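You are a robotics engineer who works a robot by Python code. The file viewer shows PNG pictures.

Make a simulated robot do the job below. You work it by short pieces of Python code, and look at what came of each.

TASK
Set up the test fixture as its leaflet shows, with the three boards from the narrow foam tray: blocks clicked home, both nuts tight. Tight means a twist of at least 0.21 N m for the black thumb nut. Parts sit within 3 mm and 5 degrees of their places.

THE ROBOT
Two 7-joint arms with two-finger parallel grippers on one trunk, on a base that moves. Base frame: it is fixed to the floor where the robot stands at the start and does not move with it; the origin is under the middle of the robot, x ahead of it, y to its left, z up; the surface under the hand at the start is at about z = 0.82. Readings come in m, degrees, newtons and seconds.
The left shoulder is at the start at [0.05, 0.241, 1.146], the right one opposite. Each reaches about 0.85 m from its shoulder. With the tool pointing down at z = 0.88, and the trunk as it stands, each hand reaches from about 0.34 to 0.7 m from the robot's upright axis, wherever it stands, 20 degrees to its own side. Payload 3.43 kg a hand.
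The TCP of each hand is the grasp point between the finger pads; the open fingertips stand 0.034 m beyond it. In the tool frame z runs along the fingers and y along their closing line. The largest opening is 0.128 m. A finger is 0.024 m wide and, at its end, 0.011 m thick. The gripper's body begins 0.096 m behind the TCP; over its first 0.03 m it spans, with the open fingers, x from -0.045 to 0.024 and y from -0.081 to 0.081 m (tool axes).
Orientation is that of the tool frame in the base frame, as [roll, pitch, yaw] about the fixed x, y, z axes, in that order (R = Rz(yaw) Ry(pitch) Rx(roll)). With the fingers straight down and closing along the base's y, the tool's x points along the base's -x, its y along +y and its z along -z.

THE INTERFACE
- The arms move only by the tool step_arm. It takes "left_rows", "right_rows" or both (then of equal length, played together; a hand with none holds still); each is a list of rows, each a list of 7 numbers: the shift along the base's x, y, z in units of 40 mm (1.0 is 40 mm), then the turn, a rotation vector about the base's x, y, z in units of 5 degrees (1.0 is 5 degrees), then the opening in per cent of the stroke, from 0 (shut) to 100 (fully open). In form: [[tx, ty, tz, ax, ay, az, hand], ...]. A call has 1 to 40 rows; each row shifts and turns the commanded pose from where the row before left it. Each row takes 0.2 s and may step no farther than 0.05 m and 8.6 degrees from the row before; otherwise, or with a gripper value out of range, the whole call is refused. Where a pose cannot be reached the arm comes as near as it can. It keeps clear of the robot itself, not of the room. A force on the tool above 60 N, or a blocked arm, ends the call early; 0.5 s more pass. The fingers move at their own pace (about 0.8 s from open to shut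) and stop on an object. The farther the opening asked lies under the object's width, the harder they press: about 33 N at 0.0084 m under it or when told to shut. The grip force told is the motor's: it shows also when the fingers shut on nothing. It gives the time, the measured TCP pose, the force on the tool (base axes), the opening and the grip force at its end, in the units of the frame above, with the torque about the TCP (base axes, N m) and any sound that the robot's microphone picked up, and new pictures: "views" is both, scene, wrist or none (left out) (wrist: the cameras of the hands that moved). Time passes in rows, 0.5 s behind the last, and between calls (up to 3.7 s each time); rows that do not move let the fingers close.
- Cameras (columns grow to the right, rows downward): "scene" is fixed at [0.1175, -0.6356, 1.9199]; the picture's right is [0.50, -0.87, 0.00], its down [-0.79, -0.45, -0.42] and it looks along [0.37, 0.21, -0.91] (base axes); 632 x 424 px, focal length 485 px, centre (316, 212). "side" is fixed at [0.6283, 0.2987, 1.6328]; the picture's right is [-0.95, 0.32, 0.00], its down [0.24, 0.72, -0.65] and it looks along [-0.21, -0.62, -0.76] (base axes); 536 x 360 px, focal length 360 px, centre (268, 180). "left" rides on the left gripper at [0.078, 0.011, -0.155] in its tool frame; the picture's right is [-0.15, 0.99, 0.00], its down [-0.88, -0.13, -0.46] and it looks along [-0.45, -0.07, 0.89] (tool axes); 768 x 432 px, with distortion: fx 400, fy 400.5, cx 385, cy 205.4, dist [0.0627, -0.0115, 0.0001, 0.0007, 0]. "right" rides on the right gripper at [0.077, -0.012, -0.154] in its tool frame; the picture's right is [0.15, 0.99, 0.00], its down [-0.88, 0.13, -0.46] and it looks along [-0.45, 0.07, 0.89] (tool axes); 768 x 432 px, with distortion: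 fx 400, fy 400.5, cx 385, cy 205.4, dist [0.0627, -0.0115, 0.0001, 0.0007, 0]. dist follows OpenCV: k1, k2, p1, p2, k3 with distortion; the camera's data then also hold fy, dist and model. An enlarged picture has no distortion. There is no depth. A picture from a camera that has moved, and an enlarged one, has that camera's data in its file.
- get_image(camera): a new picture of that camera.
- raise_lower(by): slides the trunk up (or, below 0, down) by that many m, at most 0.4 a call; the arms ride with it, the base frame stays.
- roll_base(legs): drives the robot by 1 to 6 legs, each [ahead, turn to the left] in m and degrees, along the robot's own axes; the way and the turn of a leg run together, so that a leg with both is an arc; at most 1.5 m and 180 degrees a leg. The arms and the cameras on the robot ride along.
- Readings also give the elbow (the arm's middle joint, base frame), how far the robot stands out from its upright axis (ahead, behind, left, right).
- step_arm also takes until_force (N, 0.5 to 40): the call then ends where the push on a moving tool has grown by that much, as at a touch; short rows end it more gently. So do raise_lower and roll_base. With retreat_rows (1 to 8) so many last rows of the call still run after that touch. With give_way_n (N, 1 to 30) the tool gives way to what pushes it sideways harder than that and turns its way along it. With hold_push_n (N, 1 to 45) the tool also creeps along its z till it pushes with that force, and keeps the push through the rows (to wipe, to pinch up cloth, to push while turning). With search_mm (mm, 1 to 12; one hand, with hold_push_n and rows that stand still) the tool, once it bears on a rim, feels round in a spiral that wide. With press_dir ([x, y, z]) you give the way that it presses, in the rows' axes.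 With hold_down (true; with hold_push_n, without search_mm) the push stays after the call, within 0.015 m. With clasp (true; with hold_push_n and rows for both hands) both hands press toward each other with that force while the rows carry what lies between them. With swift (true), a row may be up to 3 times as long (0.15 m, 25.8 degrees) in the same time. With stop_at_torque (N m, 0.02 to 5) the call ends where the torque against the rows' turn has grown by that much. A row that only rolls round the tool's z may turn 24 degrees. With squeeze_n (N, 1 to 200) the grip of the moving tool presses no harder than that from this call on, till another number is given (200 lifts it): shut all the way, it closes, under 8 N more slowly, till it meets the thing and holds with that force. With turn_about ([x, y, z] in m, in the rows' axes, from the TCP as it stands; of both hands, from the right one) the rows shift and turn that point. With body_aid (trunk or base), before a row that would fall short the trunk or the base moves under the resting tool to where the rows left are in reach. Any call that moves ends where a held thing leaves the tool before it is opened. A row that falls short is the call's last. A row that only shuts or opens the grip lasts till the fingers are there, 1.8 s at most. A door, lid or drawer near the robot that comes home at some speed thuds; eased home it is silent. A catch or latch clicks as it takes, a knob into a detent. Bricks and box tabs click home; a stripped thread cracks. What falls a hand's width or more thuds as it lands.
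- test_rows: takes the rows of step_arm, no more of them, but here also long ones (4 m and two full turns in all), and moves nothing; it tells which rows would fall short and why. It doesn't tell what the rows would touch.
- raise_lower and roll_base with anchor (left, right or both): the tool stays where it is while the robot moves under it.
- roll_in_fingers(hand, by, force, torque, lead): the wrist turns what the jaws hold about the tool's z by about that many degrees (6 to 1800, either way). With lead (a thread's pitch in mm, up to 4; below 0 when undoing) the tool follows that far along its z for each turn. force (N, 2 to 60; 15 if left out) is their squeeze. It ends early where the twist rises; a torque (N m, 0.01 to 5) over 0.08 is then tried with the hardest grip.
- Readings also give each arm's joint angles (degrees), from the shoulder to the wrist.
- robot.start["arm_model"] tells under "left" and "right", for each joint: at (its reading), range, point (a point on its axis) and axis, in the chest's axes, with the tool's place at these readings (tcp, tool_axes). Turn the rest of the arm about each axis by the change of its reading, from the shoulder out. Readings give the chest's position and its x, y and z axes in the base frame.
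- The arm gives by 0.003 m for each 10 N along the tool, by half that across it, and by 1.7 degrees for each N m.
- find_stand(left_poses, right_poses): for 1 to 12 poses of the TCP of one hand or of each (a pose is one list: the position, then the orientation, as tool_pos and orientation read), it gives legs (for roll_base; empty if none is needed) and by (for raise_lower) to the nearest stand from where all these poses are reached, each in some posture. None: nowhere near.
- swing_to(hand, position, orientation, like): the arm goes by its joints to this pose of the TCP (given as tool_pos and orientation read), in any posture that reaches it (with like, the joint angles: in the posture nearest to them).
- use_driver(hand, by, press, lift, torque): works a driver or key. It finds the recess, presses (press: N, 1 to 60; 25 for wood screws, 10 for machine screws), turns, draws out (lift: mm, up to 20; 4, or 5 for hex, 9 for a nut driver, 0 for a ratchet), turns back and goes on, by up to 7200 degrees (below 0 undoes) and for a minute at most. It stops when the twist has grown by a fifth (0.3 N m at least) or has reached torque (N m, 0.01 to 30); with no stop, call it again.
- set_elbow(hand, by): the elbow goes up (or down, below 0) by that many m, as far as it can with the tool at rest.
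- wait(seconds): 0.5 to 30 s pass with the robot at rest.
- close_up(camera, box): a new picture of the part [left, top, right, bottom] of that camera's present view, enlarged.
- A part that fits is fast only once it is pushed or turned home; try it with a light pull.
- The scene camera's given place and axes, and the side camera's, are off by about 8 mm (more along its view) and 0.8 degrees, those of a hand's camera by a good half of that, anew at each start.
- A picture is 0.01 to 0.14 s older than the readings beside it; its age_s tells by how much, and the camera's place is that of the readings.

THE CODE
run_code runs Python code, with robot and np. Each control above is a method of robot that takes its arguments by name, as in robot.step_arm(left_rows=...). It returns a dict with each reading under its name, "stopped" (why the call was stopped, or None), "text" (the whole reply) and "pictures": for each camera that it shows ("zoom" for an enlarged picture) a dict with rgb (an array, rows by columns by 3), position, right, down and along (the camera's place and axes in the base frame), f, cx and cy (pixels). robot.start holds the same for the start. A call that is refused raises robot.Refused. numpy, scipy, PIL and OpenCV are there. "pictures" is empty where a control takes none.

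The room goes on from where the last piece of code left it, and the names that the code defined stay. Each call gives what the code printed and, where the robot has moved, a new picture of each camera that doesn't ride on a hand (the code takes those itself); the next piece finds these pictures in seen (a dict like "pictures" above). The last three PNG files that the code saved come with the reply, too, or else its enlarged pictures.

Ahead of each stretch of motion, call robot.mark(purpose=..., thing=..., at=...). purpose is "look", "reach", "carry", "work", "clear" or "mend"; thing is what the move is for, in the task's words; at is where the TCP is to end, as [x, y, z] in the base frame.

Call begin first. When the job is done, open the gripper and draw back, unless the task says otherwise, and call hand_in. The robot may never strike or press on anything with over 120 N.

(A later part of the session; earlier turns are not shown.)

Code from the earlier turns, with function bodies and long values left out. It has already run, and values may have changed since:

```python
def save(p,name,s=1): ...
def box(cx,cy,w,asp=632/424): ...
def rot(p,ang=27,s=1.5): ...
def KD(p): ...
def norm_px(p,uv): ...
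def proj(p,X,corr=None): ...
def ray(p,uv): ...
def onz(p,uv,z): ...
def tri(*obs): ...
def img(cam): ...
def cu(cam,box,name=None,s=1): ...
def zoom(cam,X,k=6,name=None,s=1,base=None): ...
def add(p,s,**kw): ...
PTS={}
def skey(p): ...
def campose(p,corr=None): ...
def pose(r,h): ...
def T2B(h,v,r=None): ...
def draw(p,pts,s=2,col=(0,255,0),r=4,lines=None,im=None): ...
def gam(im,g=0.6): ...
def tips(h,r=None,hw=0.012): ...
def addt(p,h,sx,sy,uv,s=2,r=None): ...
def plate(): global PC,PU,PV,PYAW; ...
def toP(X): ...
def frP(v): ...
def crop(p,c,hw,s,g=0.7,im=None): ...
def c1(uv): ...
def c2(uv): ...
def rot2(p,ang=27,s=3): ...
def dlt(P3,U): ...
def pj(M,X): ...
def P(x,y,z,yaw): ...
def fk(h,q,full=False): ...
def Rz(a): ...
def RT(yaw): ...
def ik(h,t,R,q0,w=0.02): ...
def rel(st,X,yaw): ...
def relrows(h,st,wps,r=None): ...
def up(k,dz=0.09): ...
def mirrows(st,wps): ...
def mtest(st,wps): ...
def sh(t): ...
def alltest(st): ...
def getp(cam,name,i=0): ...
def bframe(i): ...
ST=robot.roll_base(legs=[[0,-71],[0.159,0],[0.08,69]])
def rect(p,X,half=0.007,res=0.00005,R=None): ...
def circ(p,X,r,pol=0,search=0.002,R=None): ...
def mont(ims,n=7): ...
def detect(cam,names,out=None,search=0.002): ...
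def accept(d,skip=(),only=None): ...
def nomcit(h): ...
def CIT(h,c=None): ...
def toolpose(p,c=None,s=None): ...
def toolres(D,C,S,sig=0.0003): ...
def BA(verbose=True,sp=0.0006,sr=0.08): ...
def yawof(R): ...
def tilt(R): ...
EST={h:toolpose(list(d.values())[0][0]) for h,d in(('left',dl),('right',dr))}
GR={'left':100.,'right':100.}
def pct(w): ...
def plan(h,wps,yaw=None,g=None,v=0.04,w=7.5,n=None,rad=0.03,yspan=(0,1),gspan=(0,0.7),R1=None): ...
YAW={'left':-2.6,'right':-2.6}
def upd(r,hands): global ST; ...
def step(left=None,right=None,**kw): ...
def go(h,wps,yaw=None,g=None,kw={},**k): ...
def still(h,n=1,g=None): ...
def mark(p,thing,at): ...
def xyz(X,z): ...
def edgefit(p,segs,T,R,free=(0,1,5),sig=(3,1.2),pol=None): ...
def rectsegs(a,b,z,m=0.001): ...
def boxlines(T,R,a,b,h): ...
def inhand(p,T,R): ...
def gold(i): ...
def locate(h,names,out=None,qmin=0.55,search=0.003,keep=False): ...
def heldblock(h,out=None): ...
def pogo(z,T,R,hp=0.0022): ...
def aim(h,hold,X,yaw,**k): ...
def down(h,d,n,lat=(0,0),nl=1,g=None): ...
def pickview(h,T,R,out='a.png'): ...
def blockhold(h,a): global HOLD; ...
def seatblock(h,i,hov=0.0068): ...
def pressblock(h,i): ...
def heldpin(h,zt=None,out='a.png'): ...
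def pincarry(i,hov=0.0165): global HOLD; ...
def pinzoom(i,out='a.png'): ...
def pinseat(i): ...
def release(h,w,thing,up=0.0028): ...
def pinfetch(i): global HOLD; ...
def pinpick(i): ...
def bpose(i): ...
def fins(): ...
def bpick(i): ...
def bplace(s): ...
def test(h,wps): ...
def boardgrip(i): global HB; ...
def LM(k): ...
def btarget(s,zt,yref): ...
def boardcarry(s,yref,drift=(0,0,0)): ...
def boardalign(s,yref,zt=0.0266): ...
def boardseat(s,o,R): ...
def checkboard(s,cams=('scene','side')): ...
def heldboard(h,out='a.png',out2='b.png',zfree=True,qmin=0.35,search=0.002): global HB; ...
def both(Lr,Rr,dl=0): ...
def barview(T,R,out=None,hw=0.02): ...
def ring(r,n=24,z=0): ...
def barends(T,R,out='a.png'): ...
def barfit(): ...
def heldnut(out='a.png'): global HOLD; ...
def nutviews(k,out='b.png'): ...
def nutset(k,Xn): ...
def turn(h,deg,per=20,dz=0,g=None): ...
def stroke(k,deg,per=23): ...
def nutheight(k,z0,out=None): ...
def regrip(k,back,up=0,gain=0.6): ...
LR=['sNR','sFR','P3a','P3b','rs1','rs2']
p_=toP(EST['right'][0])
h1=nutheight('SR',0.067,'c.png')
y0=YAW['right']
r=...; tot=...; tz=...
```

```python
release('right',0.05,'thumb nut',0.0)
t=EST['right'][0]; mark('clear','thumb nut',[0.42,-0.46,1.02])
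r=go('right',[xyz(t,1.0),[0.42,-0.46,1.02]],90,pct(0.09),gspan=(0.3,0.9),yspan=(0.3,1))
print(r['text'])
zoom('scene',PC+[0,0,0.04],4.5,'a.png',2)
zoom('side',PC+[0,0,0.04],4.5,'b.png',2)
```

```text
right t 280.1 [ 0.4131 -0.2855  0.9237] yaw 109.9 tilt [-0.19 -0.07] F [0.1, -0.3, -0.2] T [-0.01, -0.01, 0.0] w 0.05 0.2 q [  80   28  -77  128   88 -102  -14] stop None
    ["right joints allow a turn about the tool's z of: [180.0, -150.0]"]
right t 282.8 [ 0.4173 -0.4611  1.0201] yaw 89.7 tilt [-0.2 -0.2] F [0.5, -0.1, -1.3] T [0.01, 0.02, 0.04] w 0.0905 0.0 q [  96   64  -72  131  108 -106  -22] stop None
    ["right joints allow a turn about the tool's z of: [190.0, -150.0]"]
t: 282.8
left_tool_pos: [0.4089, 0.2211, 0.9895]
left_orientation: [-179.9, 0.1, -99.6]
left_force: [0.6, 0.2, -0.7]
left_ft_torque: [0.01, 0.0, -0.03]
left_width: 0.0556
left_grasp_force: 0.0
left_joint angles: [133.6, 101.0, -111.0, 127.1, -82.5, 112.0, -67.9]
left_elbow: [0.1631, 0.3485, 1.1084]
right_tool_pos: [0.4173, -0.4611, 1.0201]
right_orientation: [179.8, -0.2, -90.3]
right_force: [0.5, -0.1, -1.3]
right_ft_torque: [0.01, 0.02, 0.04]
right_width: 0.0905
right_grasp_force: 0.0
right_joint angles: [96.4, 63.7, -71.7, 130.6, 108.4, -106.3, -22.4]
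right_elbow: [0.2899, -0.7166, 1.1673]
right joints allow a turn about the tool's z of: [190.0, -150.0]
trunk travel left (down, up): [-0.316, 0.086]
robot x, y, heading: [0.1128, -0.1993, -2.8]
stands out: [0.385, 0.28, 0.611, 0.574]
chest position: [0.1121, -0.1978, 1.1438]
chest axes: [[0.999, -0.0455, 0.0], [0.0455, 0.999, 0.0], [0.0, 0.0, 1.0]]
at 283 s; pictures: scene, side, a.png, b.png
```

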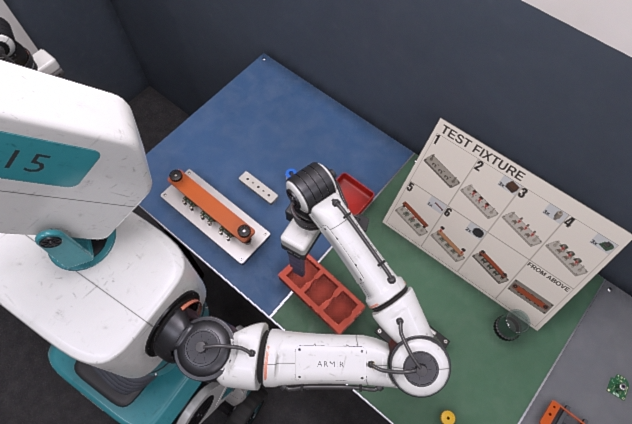

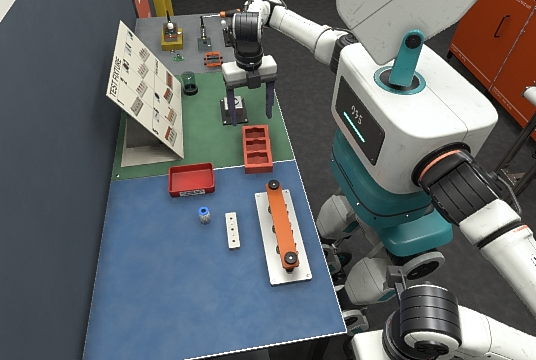

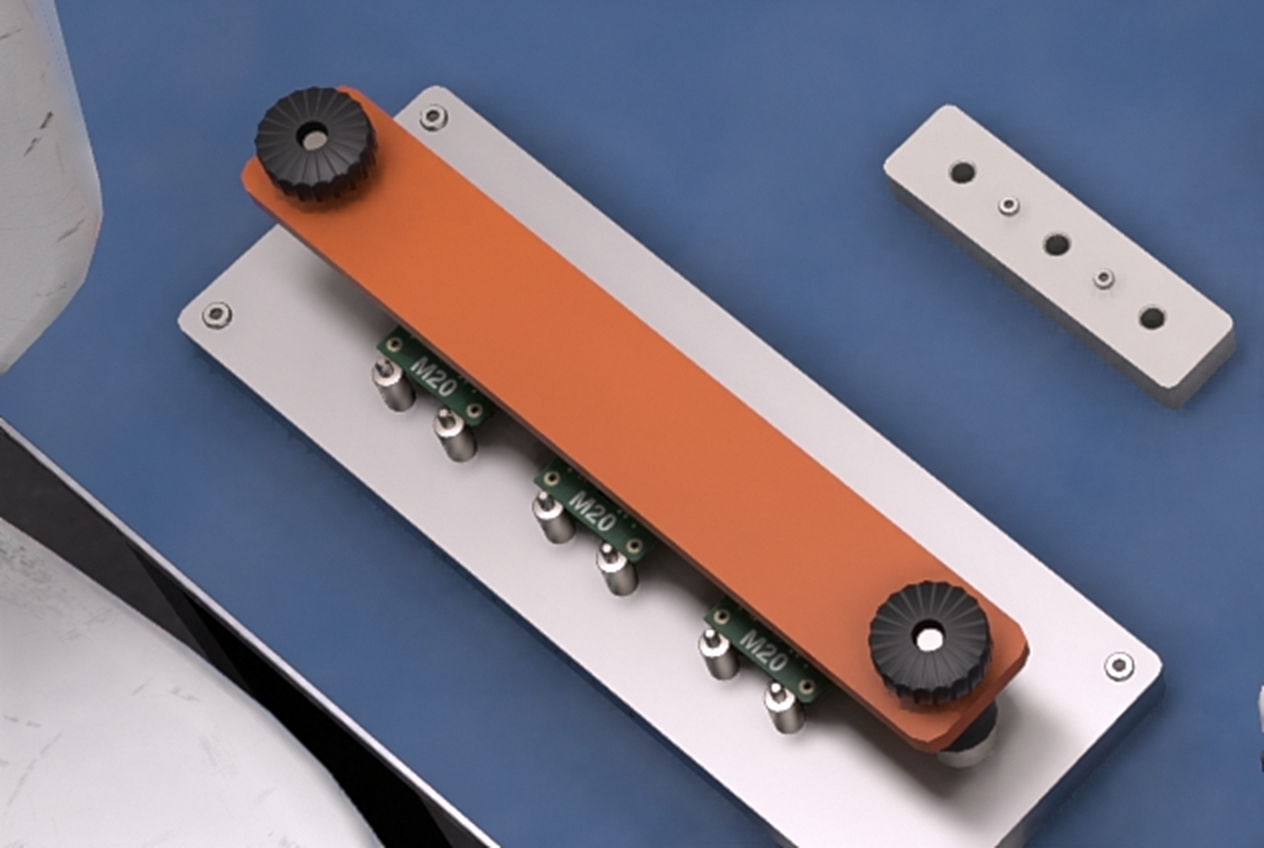

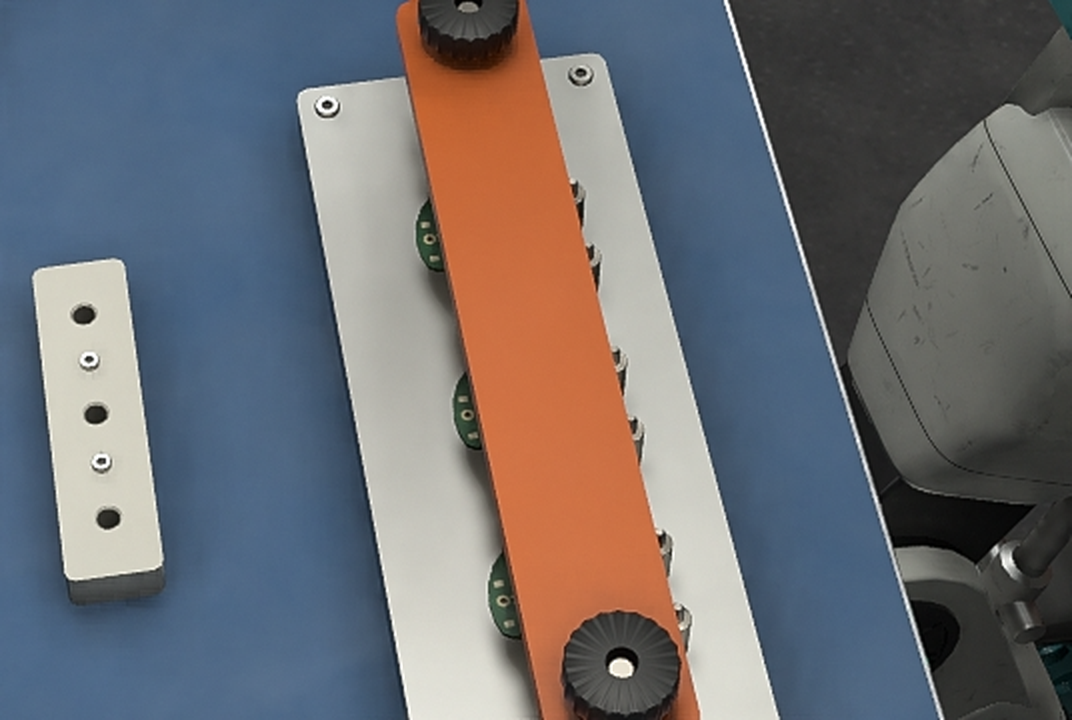

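```python
print(nutheight('SL',0.067)); print(nutheight('SR',0.067))
from PIL import Image
z=robot.close_up(camera='scene',box=[378,115,632,335])['pictures']['zoom']['rgb']
Image.fromarray(z).resize((z.shape[1]*2,z.shape[0]*2),Image.LANCZOS).save('a.png')
z=robot.close_up(camera='scene',box=[455,235,575,325])['pictures']['zoom']['rgb']
Image.fromarray(z).resize((z.shape[1]*2,z.shape[0]*2),Image.LANCZOS).save('b.png')
```

```text
nut top [ -0.02 111.99  67.02] [0.03 0.03]
0.06702427182012882
nut top [   0.01 -112.03   66.98] [0.01 0.01]
0.06698238010112567
at 283 s; pictures: a.png, b.png
```

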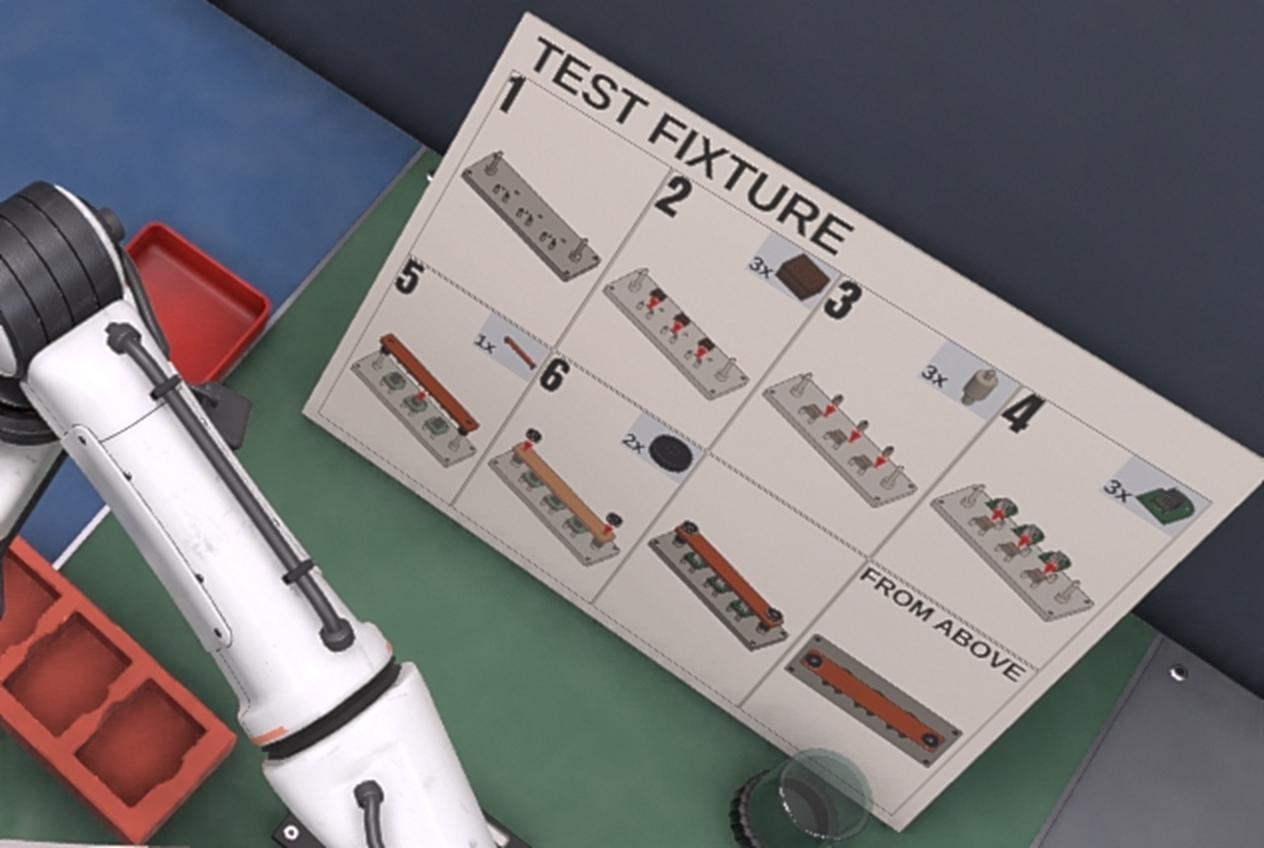

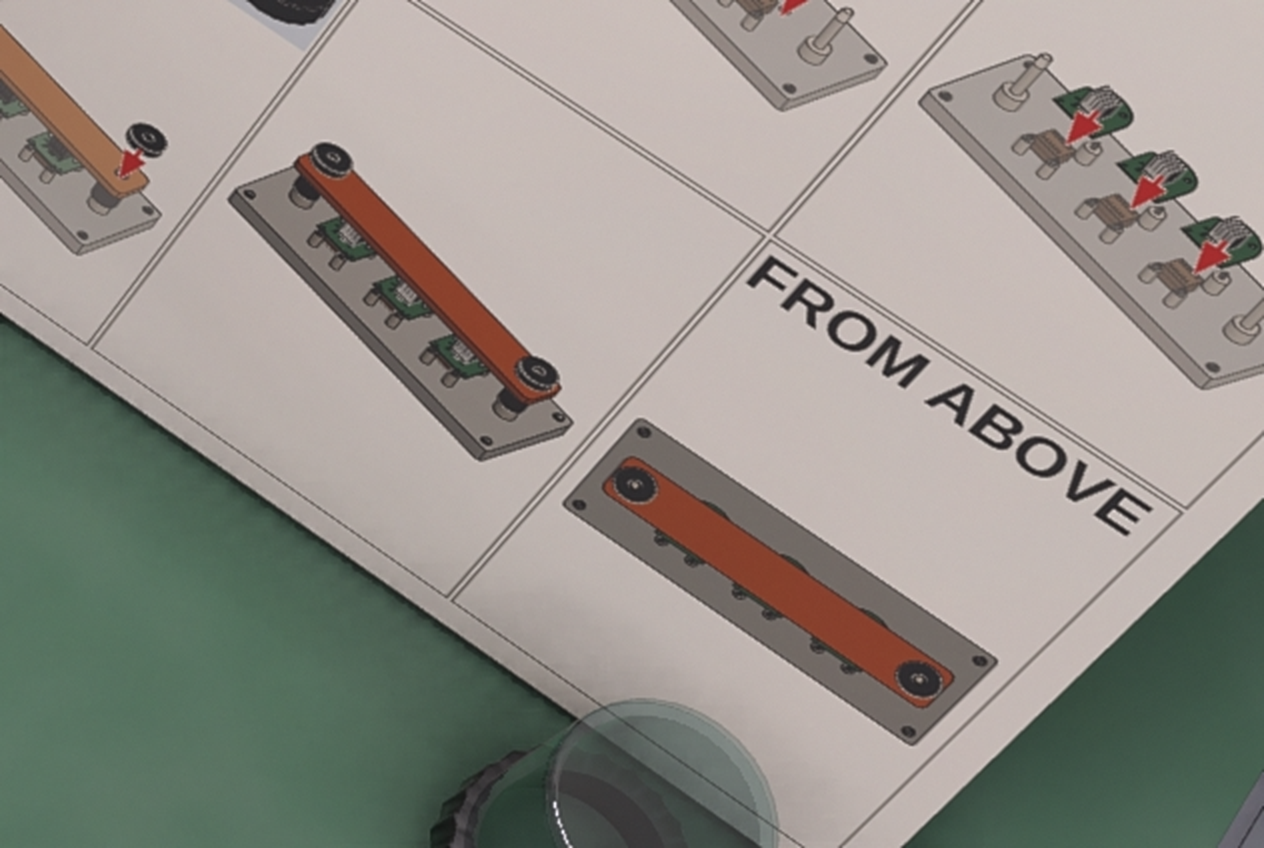

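Request:
hand_in()

```text
Handed in.
```

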